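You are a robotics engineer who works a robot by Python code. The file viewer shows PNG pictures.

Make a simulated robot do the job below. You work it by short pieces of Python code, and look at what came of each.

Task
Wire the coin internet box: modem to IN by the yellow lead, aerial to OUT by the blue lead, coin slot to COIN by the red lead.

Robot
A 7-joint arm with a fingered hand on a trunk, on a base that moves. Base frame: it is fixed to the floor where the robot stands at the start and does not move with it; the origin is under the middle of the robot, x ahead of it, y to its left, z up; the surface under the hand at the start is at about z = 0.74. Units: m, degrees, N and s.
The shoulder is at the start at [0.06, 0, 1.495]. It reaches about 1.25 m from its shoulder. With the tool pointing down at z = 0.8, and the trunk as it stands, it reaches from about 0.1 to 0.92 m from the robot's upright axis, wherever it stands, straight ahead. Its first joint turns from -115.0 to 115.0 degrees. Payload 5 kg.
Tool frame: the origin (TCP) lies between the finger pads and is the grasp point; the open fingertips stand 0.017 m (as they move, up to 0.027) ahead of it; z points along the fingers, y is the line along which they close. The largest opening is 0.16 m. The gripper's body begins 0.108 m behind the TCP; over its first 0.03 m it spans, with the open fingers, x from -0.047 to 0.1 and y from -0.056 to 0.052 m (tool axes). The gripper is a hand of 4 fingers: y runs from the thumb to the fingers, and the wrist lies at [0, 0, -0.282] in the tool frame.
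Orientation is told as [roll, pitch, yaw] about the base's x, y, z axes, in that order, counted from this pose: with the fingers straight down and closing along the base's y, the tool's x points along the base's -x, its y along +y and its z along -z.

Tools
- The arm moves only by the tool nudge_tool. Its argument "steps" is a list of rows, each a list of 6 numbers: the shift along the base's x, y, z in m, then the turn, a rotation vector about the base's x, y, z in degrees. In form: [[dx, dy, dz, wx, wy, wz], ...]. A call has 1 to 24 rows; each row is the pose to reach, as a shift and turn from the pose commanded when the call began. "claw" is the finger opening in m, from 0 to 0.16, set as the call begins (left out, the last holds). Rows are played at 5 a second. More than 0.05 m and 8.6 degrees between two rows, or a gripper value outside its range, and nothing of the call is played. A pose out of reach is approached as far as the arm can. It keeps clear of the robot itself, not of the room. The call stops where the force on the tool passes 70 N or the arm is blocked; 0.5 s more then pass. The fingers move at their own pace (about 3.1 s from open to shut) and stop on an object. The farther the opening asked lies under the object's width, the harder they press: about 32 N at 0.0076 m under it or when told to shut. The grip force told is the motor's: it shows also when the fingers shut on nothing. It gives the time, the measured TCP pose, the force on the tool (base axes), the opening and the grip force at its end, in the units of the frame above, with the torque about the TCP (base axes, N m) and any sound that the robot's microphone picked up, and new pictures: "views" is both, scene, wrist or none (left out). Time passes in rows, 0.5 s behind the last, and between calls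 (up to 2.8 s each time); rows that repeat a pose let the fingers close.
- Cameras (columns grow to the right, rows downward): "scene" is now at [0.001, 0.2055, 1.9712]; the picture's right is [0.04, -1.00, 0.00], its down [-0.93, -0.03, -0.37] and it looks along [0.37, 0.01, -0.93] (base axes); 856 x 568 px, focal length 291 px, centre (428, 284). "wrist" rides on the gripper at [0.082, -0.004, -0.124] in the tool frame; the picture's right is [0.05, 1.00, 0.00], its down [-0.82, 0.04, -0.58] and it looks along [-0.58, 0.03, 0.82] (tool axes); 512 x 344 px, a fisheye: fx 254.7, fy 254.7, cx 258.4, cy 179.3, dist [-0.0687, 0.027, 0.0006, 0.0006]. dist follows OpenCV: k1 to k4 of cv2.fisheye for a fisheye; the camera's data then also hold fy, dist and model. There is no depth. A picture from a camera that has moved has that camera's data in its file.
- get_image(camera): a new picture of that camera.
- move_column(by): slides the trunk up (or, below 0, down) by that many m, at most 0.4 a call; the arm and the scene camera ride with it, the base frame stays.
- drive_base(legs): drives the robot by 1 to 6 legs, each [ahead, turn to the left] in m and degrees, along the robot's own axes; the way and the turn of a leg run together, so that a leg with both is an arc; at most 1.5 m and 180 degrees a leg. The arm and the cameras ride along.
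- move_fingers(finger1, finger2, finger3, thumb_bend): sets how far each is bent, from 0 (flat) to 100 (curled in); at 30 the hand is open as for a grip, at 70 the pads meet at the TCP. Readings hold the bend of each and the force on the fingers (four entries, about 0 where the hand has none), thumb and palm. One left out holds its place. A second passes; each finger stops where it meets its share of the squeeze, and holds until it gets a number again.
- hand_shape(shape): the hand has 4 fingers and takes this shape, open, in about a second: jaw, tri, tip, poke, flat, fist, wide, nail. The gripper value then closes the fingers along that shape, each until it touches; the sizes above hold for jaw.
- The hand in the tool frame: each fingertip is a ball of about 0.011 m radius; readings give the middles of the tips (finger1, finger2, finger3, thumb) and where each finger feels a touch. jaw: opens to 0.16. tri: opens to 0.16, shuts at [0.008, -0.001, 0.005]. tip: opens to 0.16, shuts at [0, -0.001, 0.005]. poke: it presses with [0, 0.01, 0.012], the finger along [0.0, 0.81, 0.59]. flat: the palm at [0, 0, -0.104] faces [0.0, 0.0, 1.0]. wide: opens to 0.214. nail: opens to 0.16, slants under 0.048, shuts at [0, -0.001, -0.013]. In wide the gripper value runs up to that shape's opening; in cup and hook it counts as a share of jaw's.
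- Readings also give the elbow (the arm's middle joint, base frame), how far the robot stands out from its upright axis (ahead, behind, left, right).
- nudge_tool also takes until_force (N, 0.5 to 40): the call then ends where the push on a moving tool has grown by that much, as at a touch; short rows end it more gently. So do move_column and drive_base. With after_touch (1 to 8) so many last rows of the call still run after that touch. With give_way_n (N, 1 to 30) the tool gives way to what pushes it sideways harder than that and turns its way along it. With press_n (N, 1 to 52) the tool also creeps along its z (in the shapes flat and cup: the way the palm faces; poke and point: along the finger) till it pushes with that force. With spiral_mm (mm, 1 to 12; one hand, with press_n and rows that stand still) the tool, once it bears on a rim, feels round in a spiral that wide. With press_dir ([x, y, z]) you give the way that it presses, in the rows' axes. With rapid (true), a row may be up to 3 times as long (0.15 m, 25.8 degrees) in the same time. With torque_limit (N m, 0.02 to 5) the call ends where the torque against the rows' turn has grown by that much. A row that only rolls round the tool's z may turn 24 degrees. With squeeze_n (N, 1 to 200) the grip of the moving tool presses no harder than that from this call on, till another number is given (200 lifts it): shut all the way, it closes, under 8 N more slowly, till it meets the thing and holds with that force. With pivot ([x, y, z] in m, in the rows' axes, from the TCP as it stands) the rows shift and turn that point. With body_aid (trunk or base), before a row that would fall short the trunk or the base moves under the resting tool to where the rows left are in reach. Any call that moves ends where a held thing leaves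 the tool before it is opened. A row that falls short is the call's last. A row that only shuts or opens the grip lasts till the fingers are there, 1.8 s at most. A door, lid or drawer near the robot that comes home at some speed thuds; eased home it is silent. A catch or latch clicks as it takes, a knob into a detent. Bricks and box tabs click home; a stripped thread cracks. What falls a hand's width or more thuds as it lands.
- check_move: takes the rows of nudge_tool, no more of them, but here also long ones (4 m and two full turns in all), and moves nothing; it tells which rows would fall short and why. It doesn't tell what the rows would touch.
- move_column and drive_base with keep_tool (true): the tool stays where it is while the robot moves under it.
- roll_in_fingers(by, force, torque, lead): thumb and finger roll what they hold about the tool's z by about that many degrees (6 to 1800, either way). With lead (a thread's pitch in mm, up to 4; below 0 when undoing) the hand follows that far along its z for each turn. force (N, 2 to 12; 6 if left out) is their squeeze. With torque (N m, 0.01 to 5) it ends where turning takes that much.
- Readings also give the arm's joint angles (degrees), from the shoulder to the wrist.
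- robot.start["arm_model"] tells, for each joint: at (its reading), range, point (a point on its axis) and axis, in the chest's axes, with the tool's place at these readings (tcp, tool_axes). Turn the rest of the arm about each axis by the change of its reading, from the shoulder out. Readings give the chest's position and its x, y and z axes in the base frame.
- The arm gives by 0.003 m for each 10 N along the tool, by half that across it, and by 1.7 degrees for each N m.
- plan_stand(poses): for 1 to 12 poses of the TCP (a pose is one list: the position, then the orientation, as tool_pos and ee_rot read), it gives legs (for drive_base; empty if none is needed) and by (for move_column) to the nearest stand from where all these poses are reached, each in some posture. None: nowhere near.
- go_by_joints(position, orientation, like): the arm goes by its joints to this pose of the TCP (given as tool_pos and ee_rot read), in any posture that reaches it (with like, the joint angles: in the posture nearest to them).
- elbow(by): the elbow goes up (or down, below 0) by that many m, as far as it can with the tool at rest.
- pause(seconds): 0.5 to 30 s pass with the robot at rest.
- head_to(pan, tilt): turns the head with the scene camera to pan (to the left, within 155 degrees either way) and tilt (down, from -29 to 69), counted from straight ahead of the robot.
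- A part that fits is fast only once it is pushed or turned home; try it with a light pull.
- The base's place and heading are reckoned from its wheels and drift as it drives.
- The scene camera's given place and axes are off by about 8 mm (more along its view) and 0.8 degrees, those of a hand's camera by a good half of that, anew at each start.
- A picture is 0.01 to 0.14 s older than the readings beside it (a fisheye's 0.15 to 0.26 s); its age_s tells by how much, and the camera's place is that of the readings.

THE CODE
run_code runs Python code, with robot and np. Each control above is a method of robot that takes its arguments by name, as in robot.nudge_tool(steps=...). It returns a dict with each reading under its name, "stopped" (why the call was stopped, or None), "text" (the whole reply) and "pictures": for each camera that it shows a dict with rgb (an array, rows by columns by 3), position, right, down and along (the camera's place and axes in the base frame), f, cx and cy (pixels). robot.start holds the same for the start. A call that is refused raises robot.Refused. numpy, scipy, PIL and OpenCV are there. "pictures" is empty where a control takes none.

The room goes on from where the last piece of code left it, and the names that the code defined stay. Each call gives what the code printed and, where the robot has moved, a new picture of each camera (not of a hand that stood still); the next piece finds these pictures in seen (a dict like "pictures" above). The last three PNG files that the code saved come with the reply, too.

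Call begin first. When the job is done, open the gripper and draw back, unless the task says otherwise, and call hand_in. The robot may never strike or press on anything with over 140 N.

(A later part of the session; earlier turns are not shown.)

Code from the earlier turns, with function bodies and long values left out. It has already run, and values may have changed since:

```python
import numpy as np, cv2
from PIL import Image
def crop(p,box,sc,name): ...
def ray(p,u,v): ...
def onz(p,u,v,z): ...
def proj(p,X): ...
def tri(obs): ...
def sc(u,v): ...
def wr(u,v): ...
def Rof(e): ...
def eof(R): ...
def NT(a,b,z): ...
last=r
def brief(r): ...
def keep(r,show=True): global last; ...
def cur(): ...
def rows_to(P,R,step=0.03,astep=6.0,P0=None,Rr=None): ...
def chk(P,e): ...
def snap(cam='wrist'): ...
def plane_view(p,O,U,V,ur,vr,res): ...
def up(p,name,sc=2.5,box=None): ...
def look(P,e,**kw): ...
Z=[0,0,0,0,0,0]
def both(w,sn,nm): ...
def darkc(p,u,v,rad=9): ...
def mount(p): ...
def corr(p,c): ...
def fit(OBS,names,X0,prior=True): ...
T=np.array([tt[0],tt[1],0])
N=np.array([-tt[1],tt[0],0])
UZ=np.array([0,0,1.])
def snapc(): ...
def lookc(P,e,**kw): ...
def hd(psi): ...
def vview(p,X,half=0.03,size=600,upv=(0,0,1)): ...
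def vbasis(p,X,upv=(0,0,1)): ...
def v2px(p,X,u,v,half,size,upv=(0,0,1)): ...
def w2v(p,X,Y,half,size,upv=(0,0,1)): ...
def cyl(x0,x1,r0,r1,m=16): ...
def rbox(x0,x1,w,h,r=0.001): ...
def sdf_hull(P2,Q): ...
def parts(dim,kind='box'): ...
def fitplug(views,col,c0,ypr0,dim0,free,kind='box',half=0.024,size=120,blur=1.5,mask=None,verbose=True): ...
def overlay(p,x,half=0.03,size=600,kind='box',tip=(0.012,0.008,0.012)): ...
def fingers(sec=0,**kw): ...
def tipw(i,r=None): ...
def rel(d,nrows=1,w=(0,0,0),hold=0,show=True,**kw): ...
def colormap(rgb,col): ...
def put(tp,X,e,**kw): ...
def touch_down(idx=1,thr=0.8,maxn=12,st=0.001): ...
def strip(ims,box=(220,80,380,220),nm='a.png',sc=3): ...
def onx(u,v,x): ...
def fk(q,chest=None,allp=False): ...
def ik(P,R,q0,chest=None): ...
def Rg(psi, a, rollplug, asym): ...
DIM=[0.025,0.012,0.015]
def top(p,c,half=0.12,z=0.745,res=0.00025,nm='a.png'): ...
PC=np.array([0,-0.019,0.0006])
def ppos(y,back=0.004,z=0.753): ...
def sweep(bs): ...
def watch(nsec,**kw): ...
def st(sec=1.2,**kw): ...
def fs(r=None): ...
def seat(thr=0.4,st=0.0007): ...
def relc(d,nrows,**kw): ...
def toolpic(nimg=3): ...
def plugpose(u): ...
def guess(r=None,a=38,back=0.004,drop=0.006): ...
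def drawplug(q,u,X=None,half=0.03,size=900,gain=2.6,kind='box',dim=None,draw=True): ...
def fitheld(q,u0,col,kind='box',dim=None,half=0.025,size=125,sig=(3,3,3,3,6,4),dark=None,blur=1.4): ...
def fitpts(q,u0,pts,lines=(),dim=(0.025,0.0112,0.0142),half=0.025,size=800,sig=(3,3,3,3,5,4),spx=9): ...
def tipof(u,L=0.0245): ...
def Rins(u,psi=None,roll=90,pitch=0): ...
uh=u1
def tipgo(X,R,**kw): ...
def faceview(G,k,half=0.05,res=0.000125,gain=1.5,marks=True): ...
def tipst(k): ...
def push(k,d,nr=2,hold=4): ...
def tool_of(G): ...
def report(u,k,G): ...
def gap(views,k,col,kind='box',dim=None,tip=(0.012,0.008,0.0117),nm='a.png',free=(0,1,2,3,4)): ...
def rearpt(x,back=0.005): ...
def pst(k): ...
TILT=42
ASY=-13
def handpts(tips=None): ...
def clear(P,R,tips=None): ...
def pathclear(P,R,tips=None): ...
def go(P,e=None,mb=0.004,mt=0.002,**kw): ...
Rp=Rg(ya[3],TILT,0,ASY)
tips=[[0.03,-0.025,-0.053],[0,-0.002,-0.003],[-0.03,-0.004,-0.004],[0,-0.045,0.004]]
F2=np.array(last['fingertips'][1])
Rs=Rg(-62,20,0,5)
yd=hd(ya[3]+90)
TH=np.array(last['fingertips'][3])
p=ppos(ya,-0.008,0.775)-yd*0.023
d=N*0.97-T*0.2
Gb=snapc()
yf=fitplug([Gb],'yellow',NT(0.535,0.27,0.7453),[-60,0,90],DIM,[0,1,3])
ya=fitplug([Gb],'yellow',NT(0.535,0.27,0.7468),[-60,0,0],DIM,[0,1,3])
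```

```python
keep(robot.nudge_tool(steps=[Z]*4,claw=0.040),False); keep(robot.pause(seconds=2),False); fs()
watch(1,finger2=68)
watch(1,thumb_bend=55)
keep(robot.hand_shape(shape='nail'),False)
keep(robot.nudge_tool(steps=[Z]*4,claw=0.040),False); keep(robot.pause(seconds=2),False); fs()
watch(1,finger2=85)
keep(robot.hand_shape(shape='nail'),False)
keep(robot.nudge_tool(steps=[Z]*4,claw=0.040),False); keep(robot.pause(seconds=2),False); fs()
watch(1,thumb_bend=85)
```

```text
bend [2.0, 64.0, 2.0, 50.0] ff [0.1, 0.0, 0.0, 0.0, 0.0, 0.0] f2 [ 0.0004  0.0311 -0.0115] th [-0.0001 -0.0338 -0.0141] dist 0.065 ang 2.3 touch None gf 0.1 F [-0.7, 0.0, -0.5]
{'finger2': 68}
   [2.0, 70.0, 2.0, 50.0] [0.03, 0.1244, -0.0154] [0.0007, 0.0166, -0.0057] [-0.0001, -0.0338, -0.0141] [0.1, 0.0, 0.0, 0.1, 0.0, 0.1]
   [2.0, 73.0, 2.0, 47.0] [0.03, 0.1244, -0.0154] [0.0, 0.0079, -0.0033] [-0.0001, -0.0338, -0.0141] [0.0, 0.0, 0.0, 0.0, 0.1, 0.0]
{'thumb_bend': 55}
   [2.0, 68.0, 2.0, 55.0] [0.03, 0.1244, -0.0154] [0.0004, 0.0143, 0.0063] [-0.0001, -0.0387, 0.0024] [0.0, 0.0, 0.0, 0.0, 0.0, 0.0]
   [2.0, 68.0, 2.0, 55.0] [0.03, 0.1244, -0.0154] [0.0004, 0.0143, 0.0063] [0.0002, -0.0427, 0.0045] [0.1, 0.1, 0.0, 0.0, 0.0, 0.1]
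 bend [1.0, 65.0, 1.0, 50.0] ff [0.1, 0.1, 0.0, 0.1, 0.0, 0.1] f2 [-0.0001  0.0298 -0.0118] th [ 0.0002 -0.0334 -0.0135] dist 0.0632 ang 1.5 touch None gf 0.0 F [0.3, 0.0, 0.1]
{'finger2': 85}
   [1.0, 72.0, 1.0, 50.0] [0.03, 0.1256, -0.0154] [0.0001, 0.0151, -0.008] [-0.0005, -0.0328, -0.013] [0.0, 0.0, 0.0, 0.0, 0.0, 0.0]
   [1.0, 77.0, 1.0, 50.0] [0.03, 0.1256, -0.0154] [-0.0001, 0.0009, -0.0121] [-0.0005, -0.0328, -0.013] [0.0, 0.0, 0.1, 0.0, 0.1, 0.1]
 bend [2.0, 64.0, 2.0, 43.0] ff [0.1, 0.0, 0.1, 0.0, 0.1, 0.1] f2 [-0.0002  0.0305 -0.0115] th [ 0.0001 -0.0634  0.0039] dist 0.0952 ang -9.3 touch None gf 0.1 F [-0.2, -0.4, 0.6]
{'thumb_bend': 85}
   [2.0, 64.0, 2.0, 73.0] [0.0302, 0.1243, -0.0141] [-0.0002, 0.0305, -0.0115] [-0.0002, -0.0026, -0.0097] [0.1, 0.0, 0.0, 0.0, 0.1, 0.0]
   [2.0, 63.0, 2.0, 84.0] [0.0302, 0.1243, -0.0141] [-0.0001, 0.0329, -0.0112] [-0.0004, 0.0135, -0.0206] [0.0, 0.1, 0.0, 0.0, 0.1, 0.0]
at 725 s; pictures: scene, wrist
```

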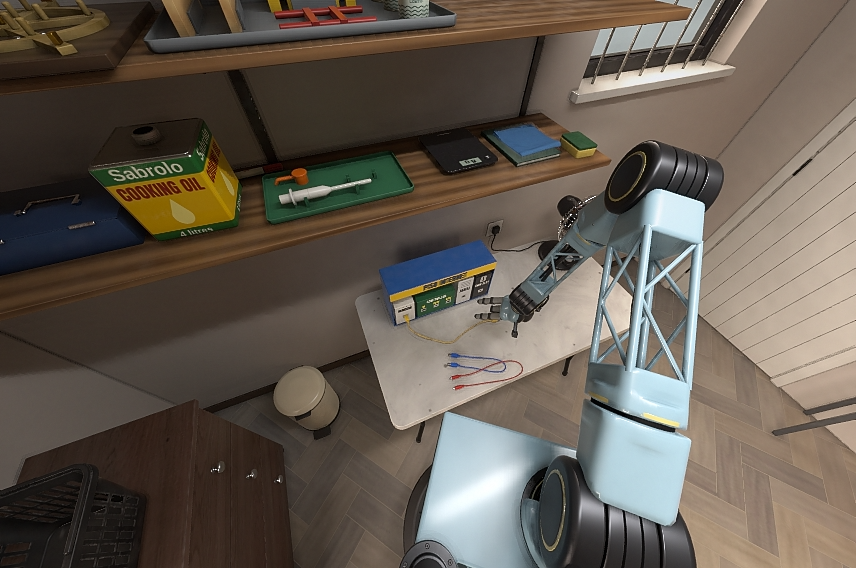

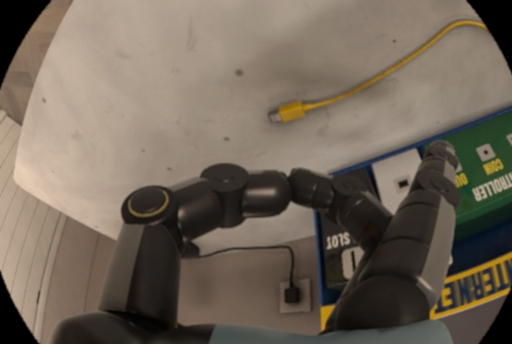

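```python
keep(robot.hand_shape(shape='nail'),False); keep(robot.pause(seconds=2),False)
keep(robot.nudge_tool(steps=[Z]*4,claw=0.025),False); keep(robot.pause(seconds=3),False); fs()
NP=np.array([0,-0.001,-0.013])
for ro in (2,-4):
    Rn=Rg(20,0,0,ro)
    put(NP,NT(0.47,0.38,0.785),Rn,step=0.015,astep=4); put(NP,NT(0.47,0.38,0.76),Rn,step=0.004,until_force=2.5,mt=-0.01); seat(); print(last['finger forces'],last['touch'])
    if ro==2:
        Q=toolpic(); Image.fromarray(np.clip(vview(Q,[0,0,-0.012],0.045,1200,(-1,0,0))*1.8,0,255).astype(np.uint8)).save('a.png')
    rel(UZ*0.02,3)
```

```text
bend [1.0, 69.0, 1.0, 54.0] ff [0.1, 0.0, 0.1, 0.1, 0.1, 0.0] f2 [-0.0002  0.0228 -0.0115] th [-0.0005 -0.0262 -0.0131] dist 0.049 ang 1.9 touch None gf 0.0 F [-0.2, 0.3, -0.3]
t 737.7 pos [0.6033, -0.0122, 0.7725] rot [2.1, 0.1, 19.8] F [-0.5, -0.7, -0.7] M [-0.03, 0.0, -0.01] w 0.0247 gf 0.0 stop None snd None
t 739.6 pos [0.6048, -0.0132, 0.7461] rot [2.1, 0.1, 19.8] F [-0.1, -0.4, 0.7] M [0.01, 0.04, 0.0] w 0.0247 gf 0.0 stop None snd None
 bend [1.0, 69.0, 1.0, 54.0] ff [0.0, 0.0, 0.8, 0.0, 0.0, 0.0] f2 [-0.0002  0.0228 -0.0115] th [-0.0001 -0.0249 -0.0136] dist 0.0477 ang 2.5 touch [None, None, [-0.0303, 0.1239, -0.0048], None] gf 0.0 F [0.1, 0.0, 1.0]
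  balls [array([0.5954, 0.009 , 0.7565]), array([ 0.6115, -0.0359,  0.7569])]
[0.0, 0.0, 0.8, 0.0, 0.0, 0.0] [None, None, [-0.0303, 0.1239, -0.0048], None]
t 742.2 pos [0.6051, -0.0134, 0.7637] rot [2.1, -0.1, 19.9] F [0.9, -0.4, 0.3] M [0.03, 0.01, -0.01] w 0.0247 gf 0.1 stop None snd None
t 743.0 pos [0.6035, -0.0133, 0.7712] rot [-4.0, -0.1, 20.2] F [1.0, 0.4, 0.0] M [-0.01, -0.02, -0.03] w 0.0247 gf 0.0 stop None snd None
t 744.8 pos [0.6049, -0.0123, 0.7562] rot [-3.8, 0.0, 20.3] F [-0.9, 1.7, 4.0] M [0.33, 0.04, 0.02] w 0.0247 gf 0.0 stop stopped in row 6: the force on the tool changed by as much as was asked; the commanded pose now lies on the row's line, as far along as the tool got snd None
 bend [1.0, 69.0, 2.0, 54.0] ff [0.1, 0.1, 3.0, 0.0, 0.0, 0.1] f2 [-0.0002  0.0228 -0.0115] th [-0.0001 -0.0249 -0.0136] dist 0.0477 ang 2.5 touch [None, None, [-0.0299, 0.1231, -0.0049], None] gf 0.0 F [-0.9, 1.7, 4.0]
  balls [array([0.5969, 0.0098, 0.7662]), array([ 0.6133, -0.0347,  0.7714])]
[0.1, 0.1, 3.0, 0.0, 0.0, 0.1] [None, None, [-0.0299, 0.1231, -0.0049], None]
t 745.9 pos [0.6037, -0.0143, 0.7763] rot [-4.1, -0.1, 20.3] F [0.2, 0.1, 0.5] M [0.03, -0.02, -0.02] w 0.0247 gf 0.0 stop None snd None
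at 746 s; pictures: scene, wrist, a.png
```

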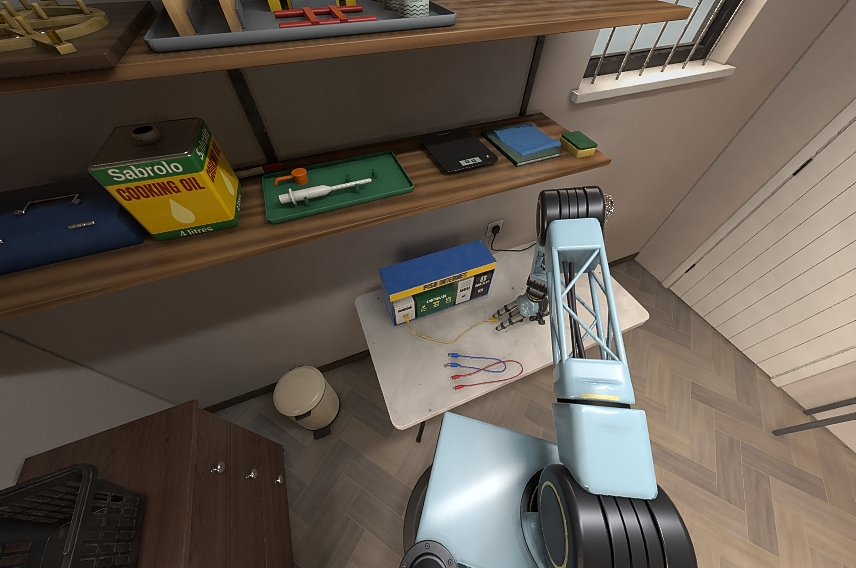

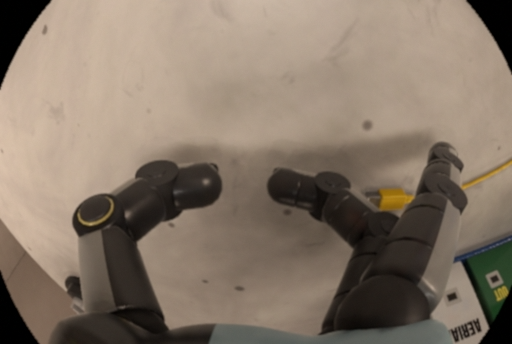

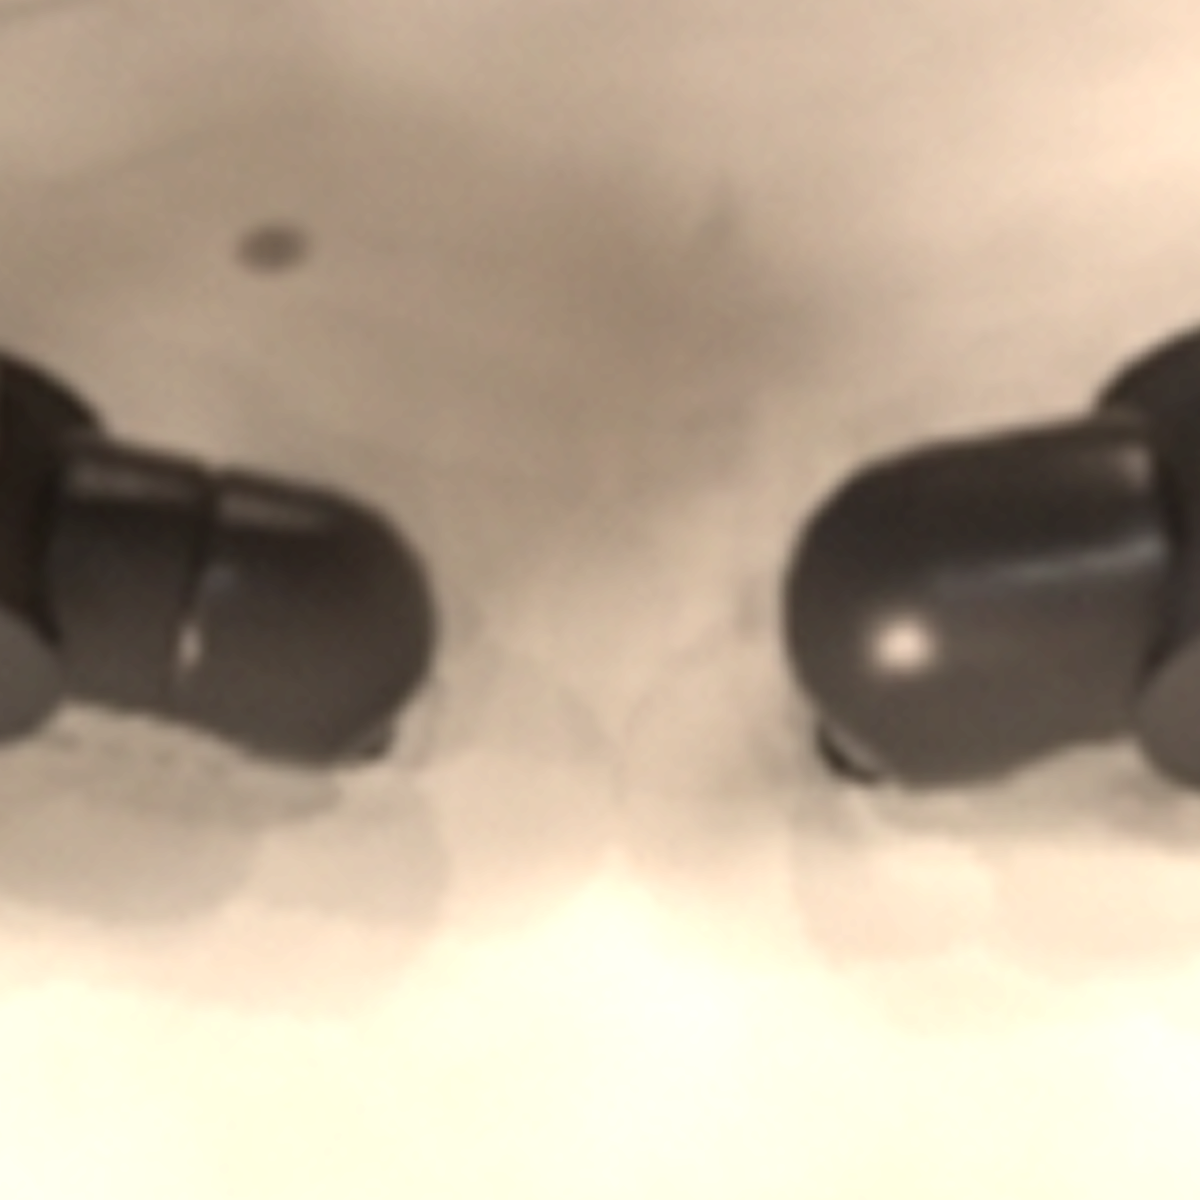

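```python
import inspect
r=rel([0,0,0.08],4)
print(yf)
```

```text
t 747.1 pos [0.6034, -0.0139, 0.8574] rot [-4.1, -0.1, 20.3] F [0.2, -1.3, -0.2] M [0.0, -0.02, -0.02] w 0.0247 gf 0.0 stop None snd None
[591.3065 110.4607 745.3    -63.8031   0.      90.      25.      12.      15.    ]
at 747 s; pictures: scene, wrist
```

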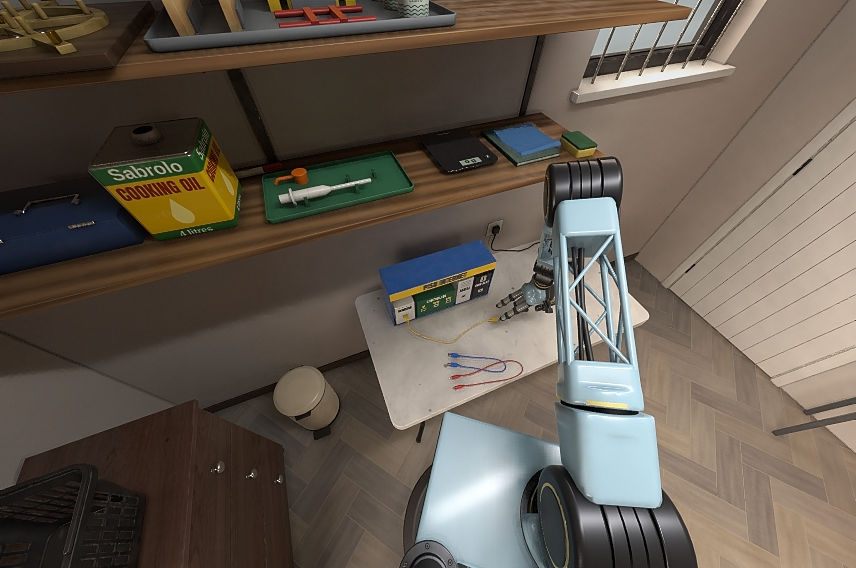

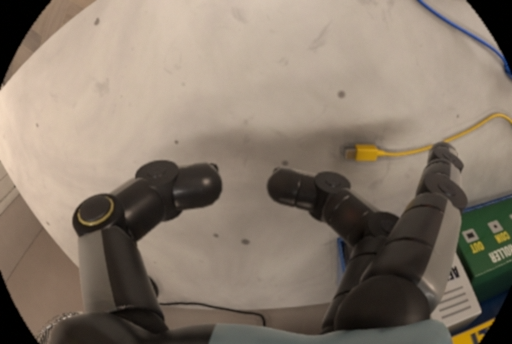

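```python
def left(psi): return hd(psi+90)
r=rel([0,0,0.04],2,claw=0.10)
psi=-64
c0=yf[:3]/1000
R=Rg(psi,0,0,0)
V=[]
for off in ((0.0,-0.06,0.13),(0.0,-0.06,0.07),(0.04,-0.05,0.07)):
    P=c0+hd(psi)*off[0]+left(psi)*off[1]+UZ*off[2]
    V.append(lookc(P,R,show=False))
brief(last); fs()
yf=fitplug(V[1:],'yellow',c0,[psi,0,90],DIM,[0,1,3])
Image.fromarray(np.hstack([overlay(p,yf,size=500) for p in V])).save('a.png')
```

```text
t 747.9 pos [0.6051, -0.0142, 0.8953] rot [-4.1, -0.1, 20.3] F [-0.5, -0.8, -0.4] M [0.02, 0.03, 0.02] w 0.0549 gf 0.1 stop None snd None
t 754.4 pos [0.564, 0.0512, 0.8138] rot [-0.1, 0.2, -63.8] F [-0.8, -0.9, -0.2] M [0.03, 0.0, 0.0] w 0.099 gf 0.0 stop None snd None
 bend [1.0, 45.0, 2.0, 47.0] ff [0.0, 0.0, 0.0, 0.0, 0.0, 0.0] f2 [-0.0004  0.0602  0.0066] th [ 0.     -0.0618  0.0053] dist 0.122 ang 0.6 touch None gf 0.0 F [-0.8, -0.9, -0.2]
fit c [591.4603 109.4197 745.3   ] ypr [-63.4053   0.      90.    ] dim [25. 12. 15.] rms 0.1786331890387517
at 754 s; pictures: scene, wrist, a.png
```

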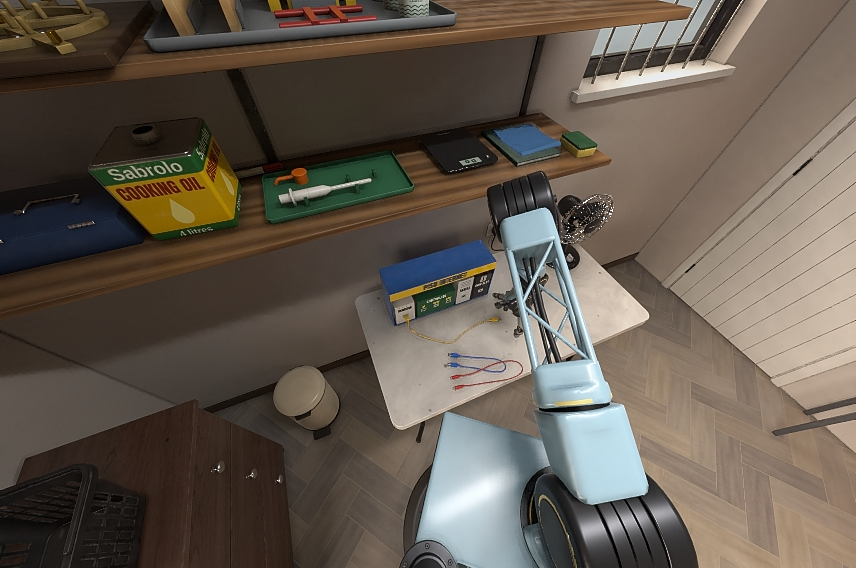

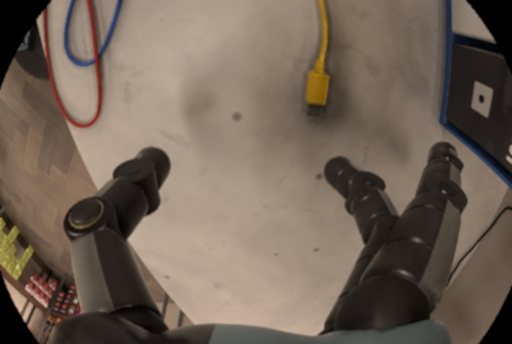

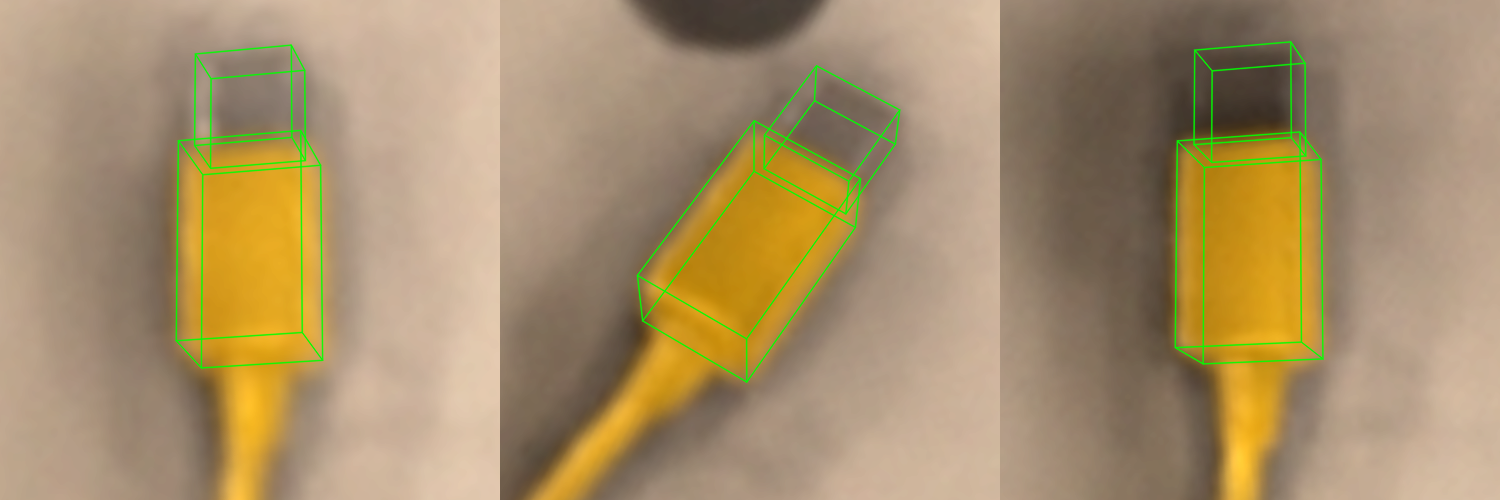

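```python
S=seen['scene']; fan=onz(S,568,256,0.75); print('fan',fan,fan@N,fan@T)
c0=yf[:3]/1000; psi=yf[3]; R=Rg(psi,0,0,0)
P=c0-left(psi)*0.036+hd(psi)*0.002; P[2]=0.80
go(P,R,show=False)
P[2]=0.7645; print(clear(P,R)); go(P,R,step=0.012,until_force=4); seat()
rel([0,0,0.002],show=False)
p1=snapc()
r=rel(-left(psi)*0.045,9,until_force=5); fs()
p2=snapc()
Image.fromarray(np.hstack([p1['rgb'],p2['rgb']])).resize((2048,688)).save('a.png')
```

```text
fan [ 1.0851 -0.2107  0.75  ] 0.730442810743887 0.8296495357948416
((np.float64(0.0266), 'f1'), (np.float64(0.0067), 'th'))
t 757.2 pos [0.5595, 0.0928, 0.7649] rot [0.2, -0.2, -63.3] F [-0.2, -0.6, 0.1] M [0.0, 0.03, 0.0] w 0.099 gf 0.0 stop None snd None
 bend [1.0, 45.0, 2.0, 47.0] ff [0.1, 1.8, 0.0, 0.0, 0.0, 0.0] f2 [0.0004 0.0599 0.0062] th [ 0.     -0.0618  0.0053] dist 0.1217 ang 0.4 touch [None, [0.0036, 0.0637, 0.0187], None, None] gf 0.0 F [-0.7, 0.2, 2.4]
  balls [array([0.6132, 0.1197, 0.7529]), array([0.5048, 0.0645, 0.753 ])]
t 764.4 pos [0.5198, 0.072, 0.7592] rot [0.2, -0.2, -63.3] F [0.3, -0.5, -0.2] M [-0.03, -0.01, 0.0] w 0.0992 gf 0.0 stop None snd None
 bend [1.0, 45.0, 2.0, 47.0] ff [0.1, 0.2, 0.0, 0.1, 0.0, 0.0] f2 [0.     0.0607 0.0066] th [ 0.     -0.0618  0.0053] dist 0.1225 ang 0.6 touch None gf 0.0 F [0.3, -0.5, -0.2]
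at 765 s; pictures: scene, wrist
```

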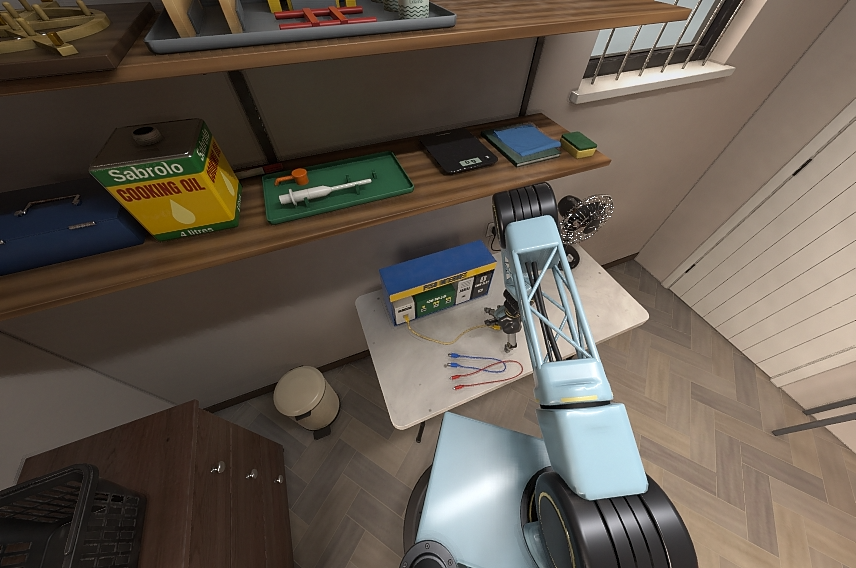

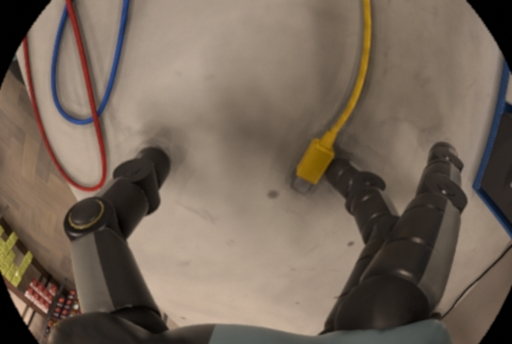

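```python
p2=snapc()
X=onz(p2,315,160,0.7453)
a=vview(p2,X,0.03,600,hd(psi))
r=rel(left(psi)*0.012,3,show=False); p3=snapc()
b=vview(p3,X,0.03,600,hd(psi))
r=rel([0,0,0.04],3,show=False); p4=snapc()
c=vview(p4,X,0.03,600,hd(psi))
Image.fromarray(np.clip(np.hstack([a,b,c])*1.6,0,255).astype(np.uint8)).save('b.png'); print(X)
```

```text
[0.5568 0.0958 0.7453]
at 767 s; pictures: scene, wrist, b.png
```

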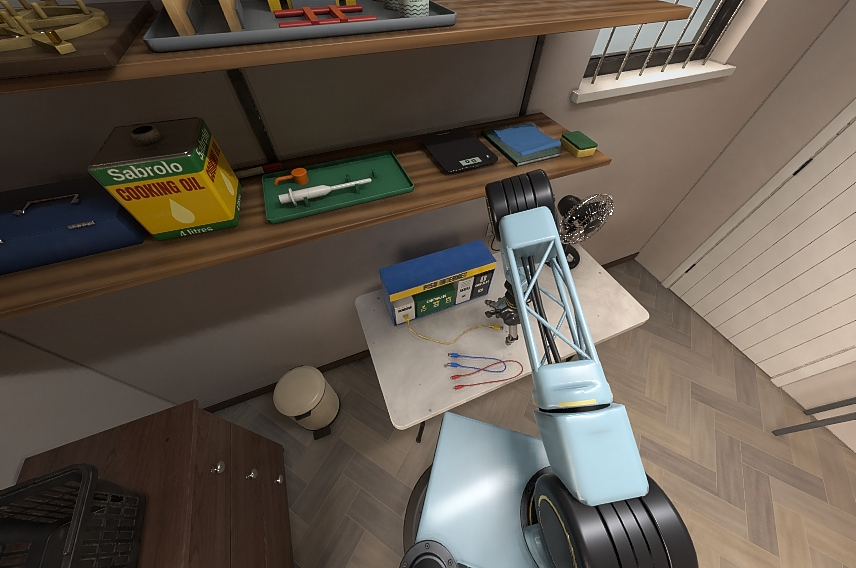

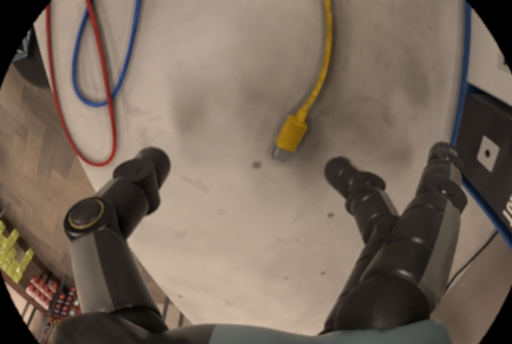

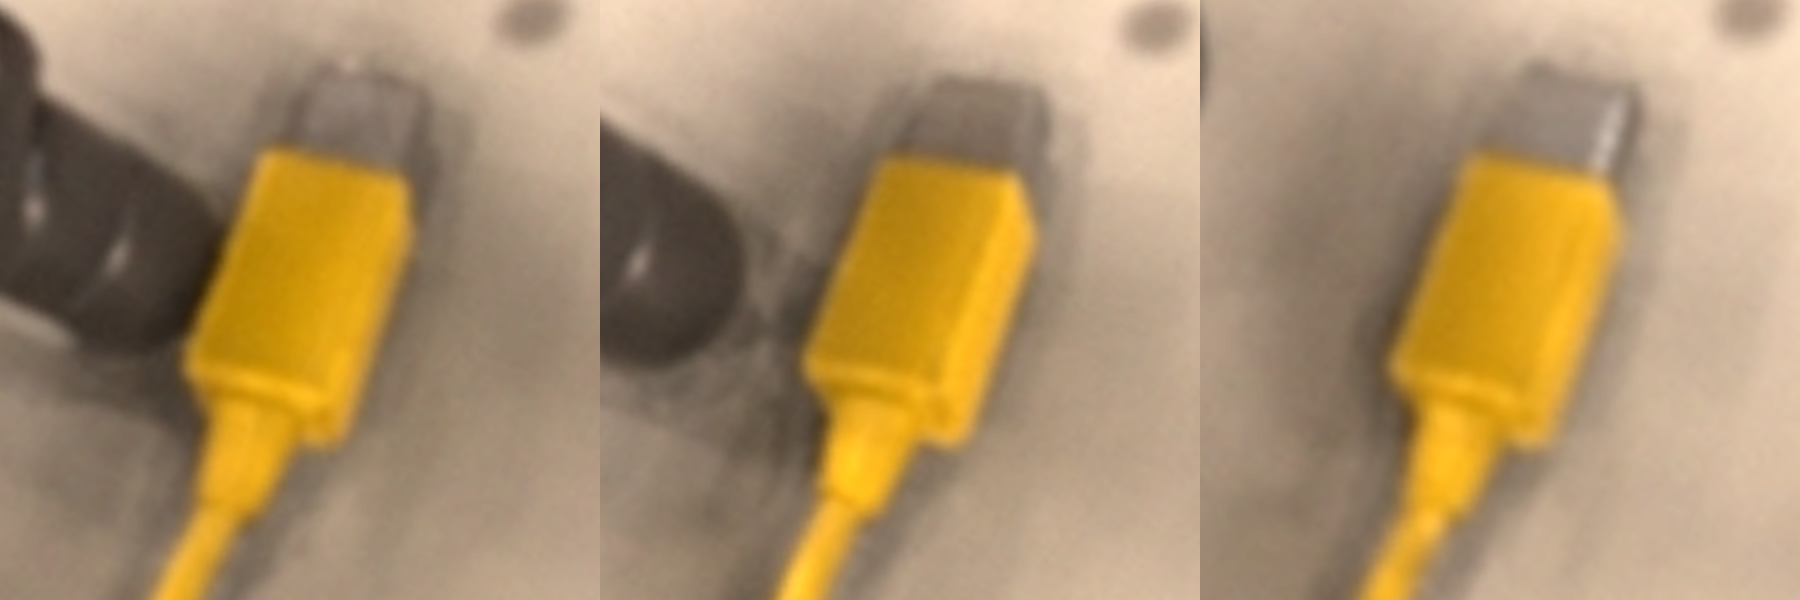

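```python
yf=fitplug([p3,p4],'yellow',X,[-82,0,90],DIM,[0,1,3])
c0=yf[:3]/1000; psi=yf[3]; R=Rg(psi,0,0,0)
V=[]
for off in ((0.01,0.0,0.06),(0.0,0.0,0.04)):
    P=c0+hd(psi)*off[0]+left(psi)*off[1]+UZ*off[2]
    print(clear(P,R))
    V.append(lookc(P,R,show=False))
yf=fitplug(V,'yellow',c0,[psi,0,90],DIM,[0,1,3])
Image.fromarray(np.hstack([overlay(p,yf,size=500) for p in V])).save('a.png')
r=rel([0,0,0],claw=0.025,hold=8); fs()
```

```text
fit c [555.5144  95.1255 745.3   ] ypr [-83.1663   0.      90.    ] dim [25. 12. 15.] rms 0.1882224816289715
((np.float64(0.0391), 'f1'), (np.float64(0.0475), 'th'))
((np.float64(0.034), 'f1'), (np.float64(0.0275), 'th'))
fit c [555.6218  94.85   745.3   ] ypr [-82.8891   0.      90.    ] dim [25. 12. 15.] rms 0.09871151308060999
t 773.6 pos [0.5555, 0.0949, 0.7855] rot [0.0, 0.0, -83.4] F [-0.8, -0.2, -0.8] M [0.02, -0.01, 0.0] w 0.025 gf 0.1 stop None snd None
 bend [1.0, 69.0, 3.0, 54.0] ff [0.0, 0.0, 0.0, 0.0, 0.1, 0.0] f2 [-0.0003  0.0224 -0.0117] th [ 0.0004 -0.0264 -0.0139] dist 0.0489 ang 2.6 touch None gf 0.1 F [-0.8, -0.2, -0.8]
at 774 s; pictures: scene, wrist, a.png
```

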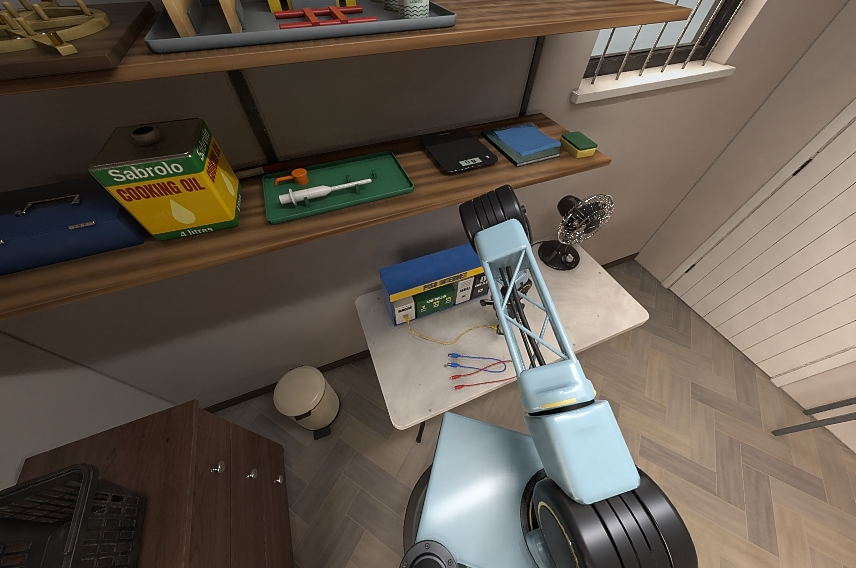

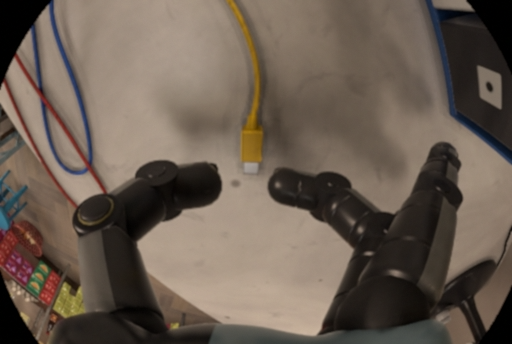

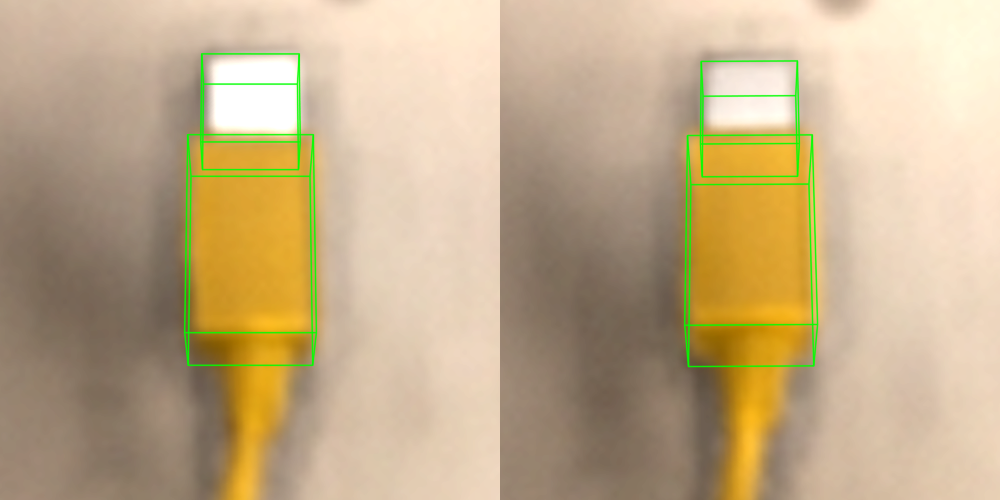

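```python
c0=yf[:3]/1000; psi=yf[3]; R=Rg(psi,0,0,0)
NP=np.array([0,-0.001,-0.013])
X=c0-hd(psi)*0.003; X[2]=0.7395+0.017
put(NP,X,R,step=0.01,until_force=3); fs()
seat(); 
r=rel([0,0,0],hold=5,press_n=3); fs(); print([tipw(i) for i in range(4)])
q1=toolpic()
Image.fromarray(drawplug(q1,uh,X=np.array([0,-0.001,-0.01]),half=0.04,gain=2.0,draw=False)).save('a.png')
```

```text
t 775.8 pos [0.5573, 0.097, 0.7427] rot [-0.1, 0.1, -82.9] F [-0.3, -0.6, 0.4] M [0.01, 0.0, 0.02] w 0.025 gf 0.1 stop None snd None
 bend [1.0, 69.0, 2.0, 54.0] ff [0.1, 0.0, 0.0, 0.0, 0.1, 0.0] f2 [-0.0003  0.0224 -0.0117] th [ 0.0004 -0.0264 -0.0139] dist 0.0489 ang 2.6 touch None gf 0.1 F [-0.3, -0.6, 0.4]
 bend [1.0, 69.0, 2.0, 54.0] ff [0.0, 1.1, 0.1, 0.0, 2.4, 0.1] f2 [-0.0003  0.0224 -0.0117] th [ 0.0004 -0.0264 -0.0139] dist 0.0489 ang 2.6 touch [None, [-0.0015, 0.0174, -0.001], None, [-0.0003, -0.0257, -0.0009]] gf 0.0 F [-0.5, -0.8, 3.3]
  balls [array([0.5801, 0.1009, 0.7503]), array([0.5316, 0.0955, 0.7525])]
t 779.9 pos [0.5577, 0.0984, 0.7386] rot [-0.1, 0.1, -82.9] F [0.7, 0.3, 1.7] M [0.02, 0.02, 0.03] w 0.0252 gf 0.1 stop None snd None
 bend [1.0, 69.0, 2.0, 54.0] ff [0.1, 1.5, 0.0, 0.0, 1.3, 0.0] f2 [-0.0003  0.0224 -0.0117] th [ 0.0001 -0.0248 -0.0137] dist 0.0472 ang 2.4 touch [None, [-0.0013, 0.0174, -0.0009], None, [-0.0002, -0.0249, -0.0014]] gf 0.1 F [0.7, 0.3, 1.7]
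[array([0.6787, 0.1434, 0.7535]), array([0.58  , 0.1009, 0.7503]), array([0.6837, 0.0832, 0.7513]), array([0.5331, 0.0954, 0.7523])]
at 780 s; pictures: scene, wrist, a.png
```

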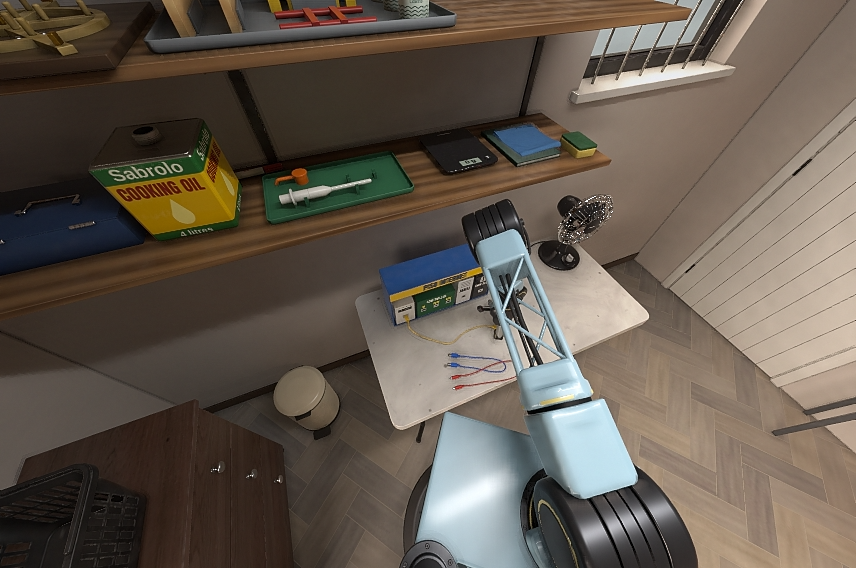

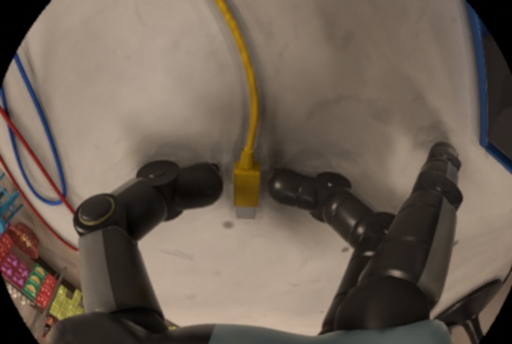

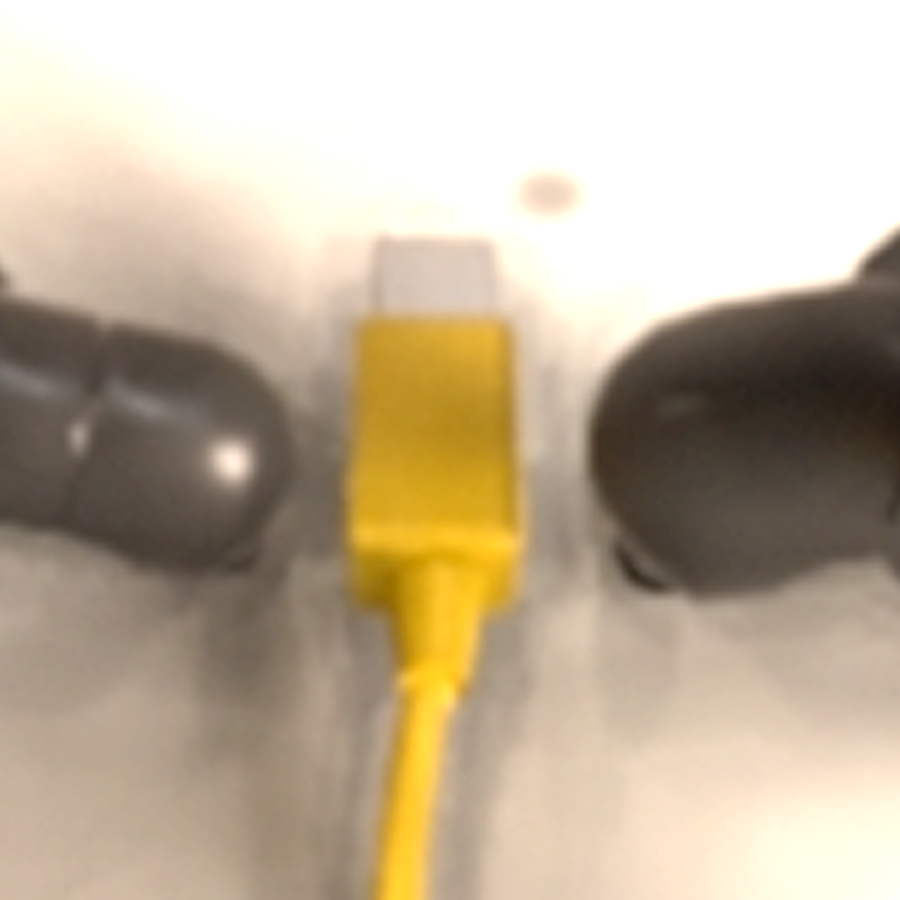

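```python
r=rel([0,0,0],hold=6,press_n=3,claw=0.0,squeeze_n=5); fs(); print([tipw(i) for i in range(4)])
q1=toolpic()
r=rel([0,0,0.024],3,hold=2); fs()
q2=toolpic()
Image.fromarray(np.hstack([drawplug(q,uh,X=np.array([0,-0.001,-0.01]),half=0.03,gain=1.6,draw=False,size=700) for q in (q1,q2)])).save('a.png')
```

```text
t 781.8 pos [0.5583, 0.0991, 0.7396] rot [1.1, -0.1, -82.7] F [1.9, 0.5, 6.1] M [0.08, -0.71, 0.04] w 0.0116 gf 5.5 stop None snd None
 bend [10.0, 73.0, 9.0, 57.0] ff [3.3, 3.9, 2.8, 0.0, 4.0, 0.0] f2 [ 0.0002  0.0154 -0.0123] th [-0.0009 -0.0188 -0.015 ] dist 0.0343 ang 4.5 touch [[0.0299, 0.115, 0.0026], [0.0002, 0.0063, -0.0121], [-0.0289, 0.1149, 0.002], [0.0001, -0.0087, -0.0147]] gf 5.5 F [1.9, 0.5, 6.1]
[array([0.6688, 0.143 , 0.7493]), array([0.5733, 0.1012, 0.7522]), array([0.6753, 0.084 , 0.7489]), array([0.5395, 0.0958, 0.7542])]
t 783.0 pos [0.5571, 0.0979, 0.7604] rot [0.1, 0.1, -82.9] F [0.9, 0.2, 0.1] M [-0.03, -0.01, 0.01] w 0.0115 gf 4.5 stop None snd None
 bend [23.0, 73.0, 21.0, 57.0] ff [0.0, 3.8, 0.1, 0.1, 3.9, 0.0] f2 [ 0.0002  0.0154 -0.0123] th [-0.0009 -0.0188 -0.015 ] dist 0.0343 ang 4.5 touch [None, [0.0005, 0.0061, -0.0114], None, [-0.0001, -0.0096, -0.015]] gf 4.5 F [0.9, 0.2, 0.1]
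at 783 s; pictures: scene, wrist, a.png
```

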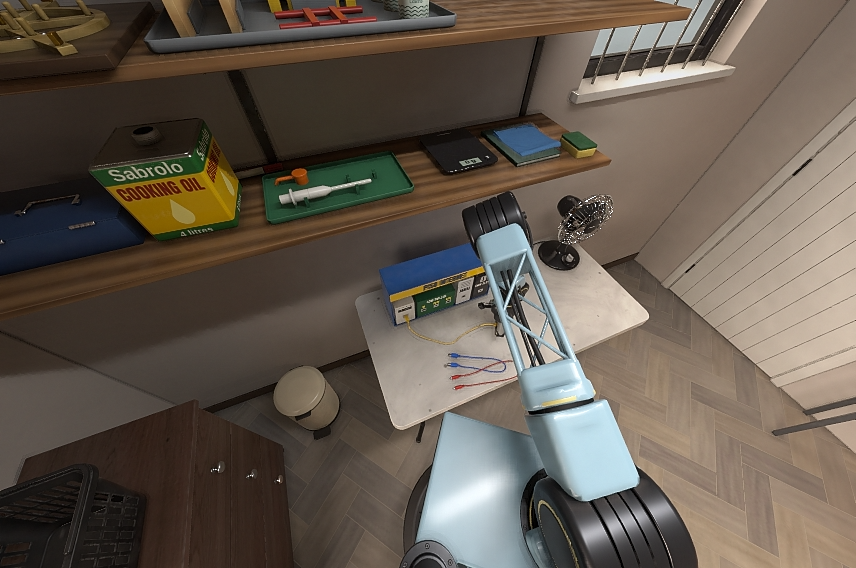

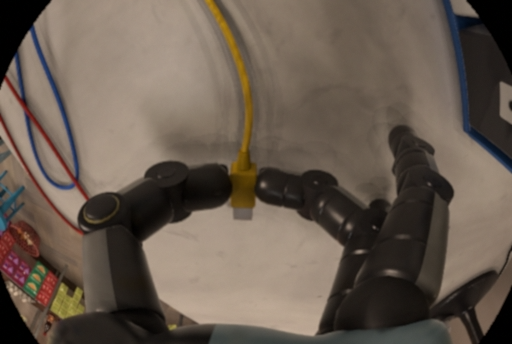

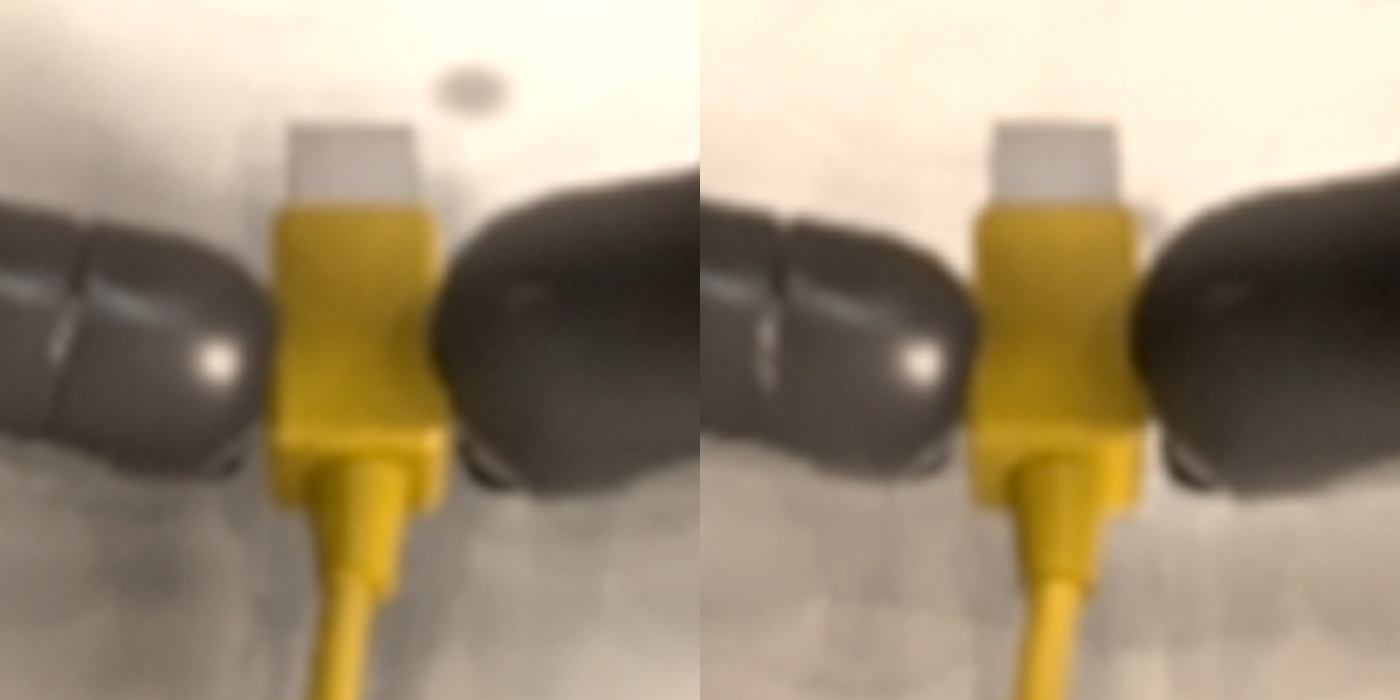

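```python
r=rel([0,0,0],hold=4,squeeze_n=12,claw=0.0); fs()
q3=toolpic()
r=fingers(1.0,finger1=0,finger3=0); fs()
r=rel([0,0,0],hold=4,squeeze_n=6); fs()
r=rel([0,0,0],hold=4,squeeze_n=12); fs()
q4=toolpic()
Image.fromarray(np.hstack([drawplug(q,uh,X=np.array([0,-0.001,-0.01]),half=0.03,gain=1.6,draw=False,size=600) for q in (q2,q3,q4)])).save('a.png')
```

```text
t 784.2 pos [0.5572, 0.0982, 0.7602] rot [0.0, 0.1, -82.9] F [0.7, -0.2, 1.0] M [-0.03, -0.02, 0.0] w 0.0103 gf 12.1 stop None snd None
 bend [26.0, 73.0, 27.0, 58.0] ff [0.0, 9.9, 0.0, 0.0, 9.9, 0.1] f2 [ 0.0002  0.014  -0.0113] th [-0.0009 -0.0188 -0.015 ] dist 0.033 ang 6.4 touch [None, [0.0004, 0.0064, -0.012], None, [-0.0004, -0.009, -0.0138]] gf 12.1 F [0.7, -0.2, 1.0]
bend [11.0, 73.0, 11.0, 58.0] ff [0.0, 10.0, 0.0, 0.0, 9.9, 0.0] tips [[0.029, 0.1148, -0.0071], [0.0002, 0.014, -0.0113], [-0.0302, 0.1153, -0.0081], [-0.0002, -0.0194, -0.0134]] w 0.1219 gf 9.8
 bend [11.0, 73.0, 11.0, 58.0] ff [0.0, 10.0, 0.0, 0.0, 9.9, 0.0] f2 [ 0.0002  0.014  -0.0113] th [-0.0002 -0.0194 -0.0134] dist 0.0335 ang 3.6 touch [None, [-0.0005, 0.0061, -0.0123], None, [0.0, -0.0086, -0.0135]] gf 9.8 F [-0.3, 0.0, -1.3]
t 787.5 pos [0.5572, 0.0982, 0.7602] rot [0.0, 0.1, -82.9] F [-0.8, -0.3, 0.4] M [-0.01, -0.01, -0.01] w 0.1305 gf 6.7 stop None snd None
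 bend [3.0, 73.0, 5.0, 58.0] ff [0.0, 6.8, 0.0, 0.1, 6.8, 0.0] f2 [ 0.0001  0.0161 -0.0117] th [-0.0002 -0.0194 -0.0134] dist 0.0355 ang 2.7 touch [None, [-0.0003, 0.0071, -0.0119], None, [-0.0006, -0.0084, -0.0139]] gf 6.7 F [-0.8, -0.3, 0.4]
t 788.6 pos [0.5572, 0.0982, 0.7602] rot [0.0, 0.1, -82.9] F [-0.2, -0.4, 0.7] M [0.01, 0.01, 0.01] w 0.133 gf 6.6 stop None snd None
 bend [0.0, 73.0, 0.0, 58.0] ff [0.1, 6.8, 0.1, 0.0, 6.8, 0.0] f2 [ 0.0001  0.0161 -0.0117] th [-0.0002 -0.0194 -0.0134] dist 0.0355 ang 2.7 touch [None, [0.0003, 0.0066, -0.0122], None, [0.0001, -0.0083, -0.0135]] gf 6.6 F [-0.2, -0.4, 0.7]
at 789 s; pictures: scene, wrist, a.png
```

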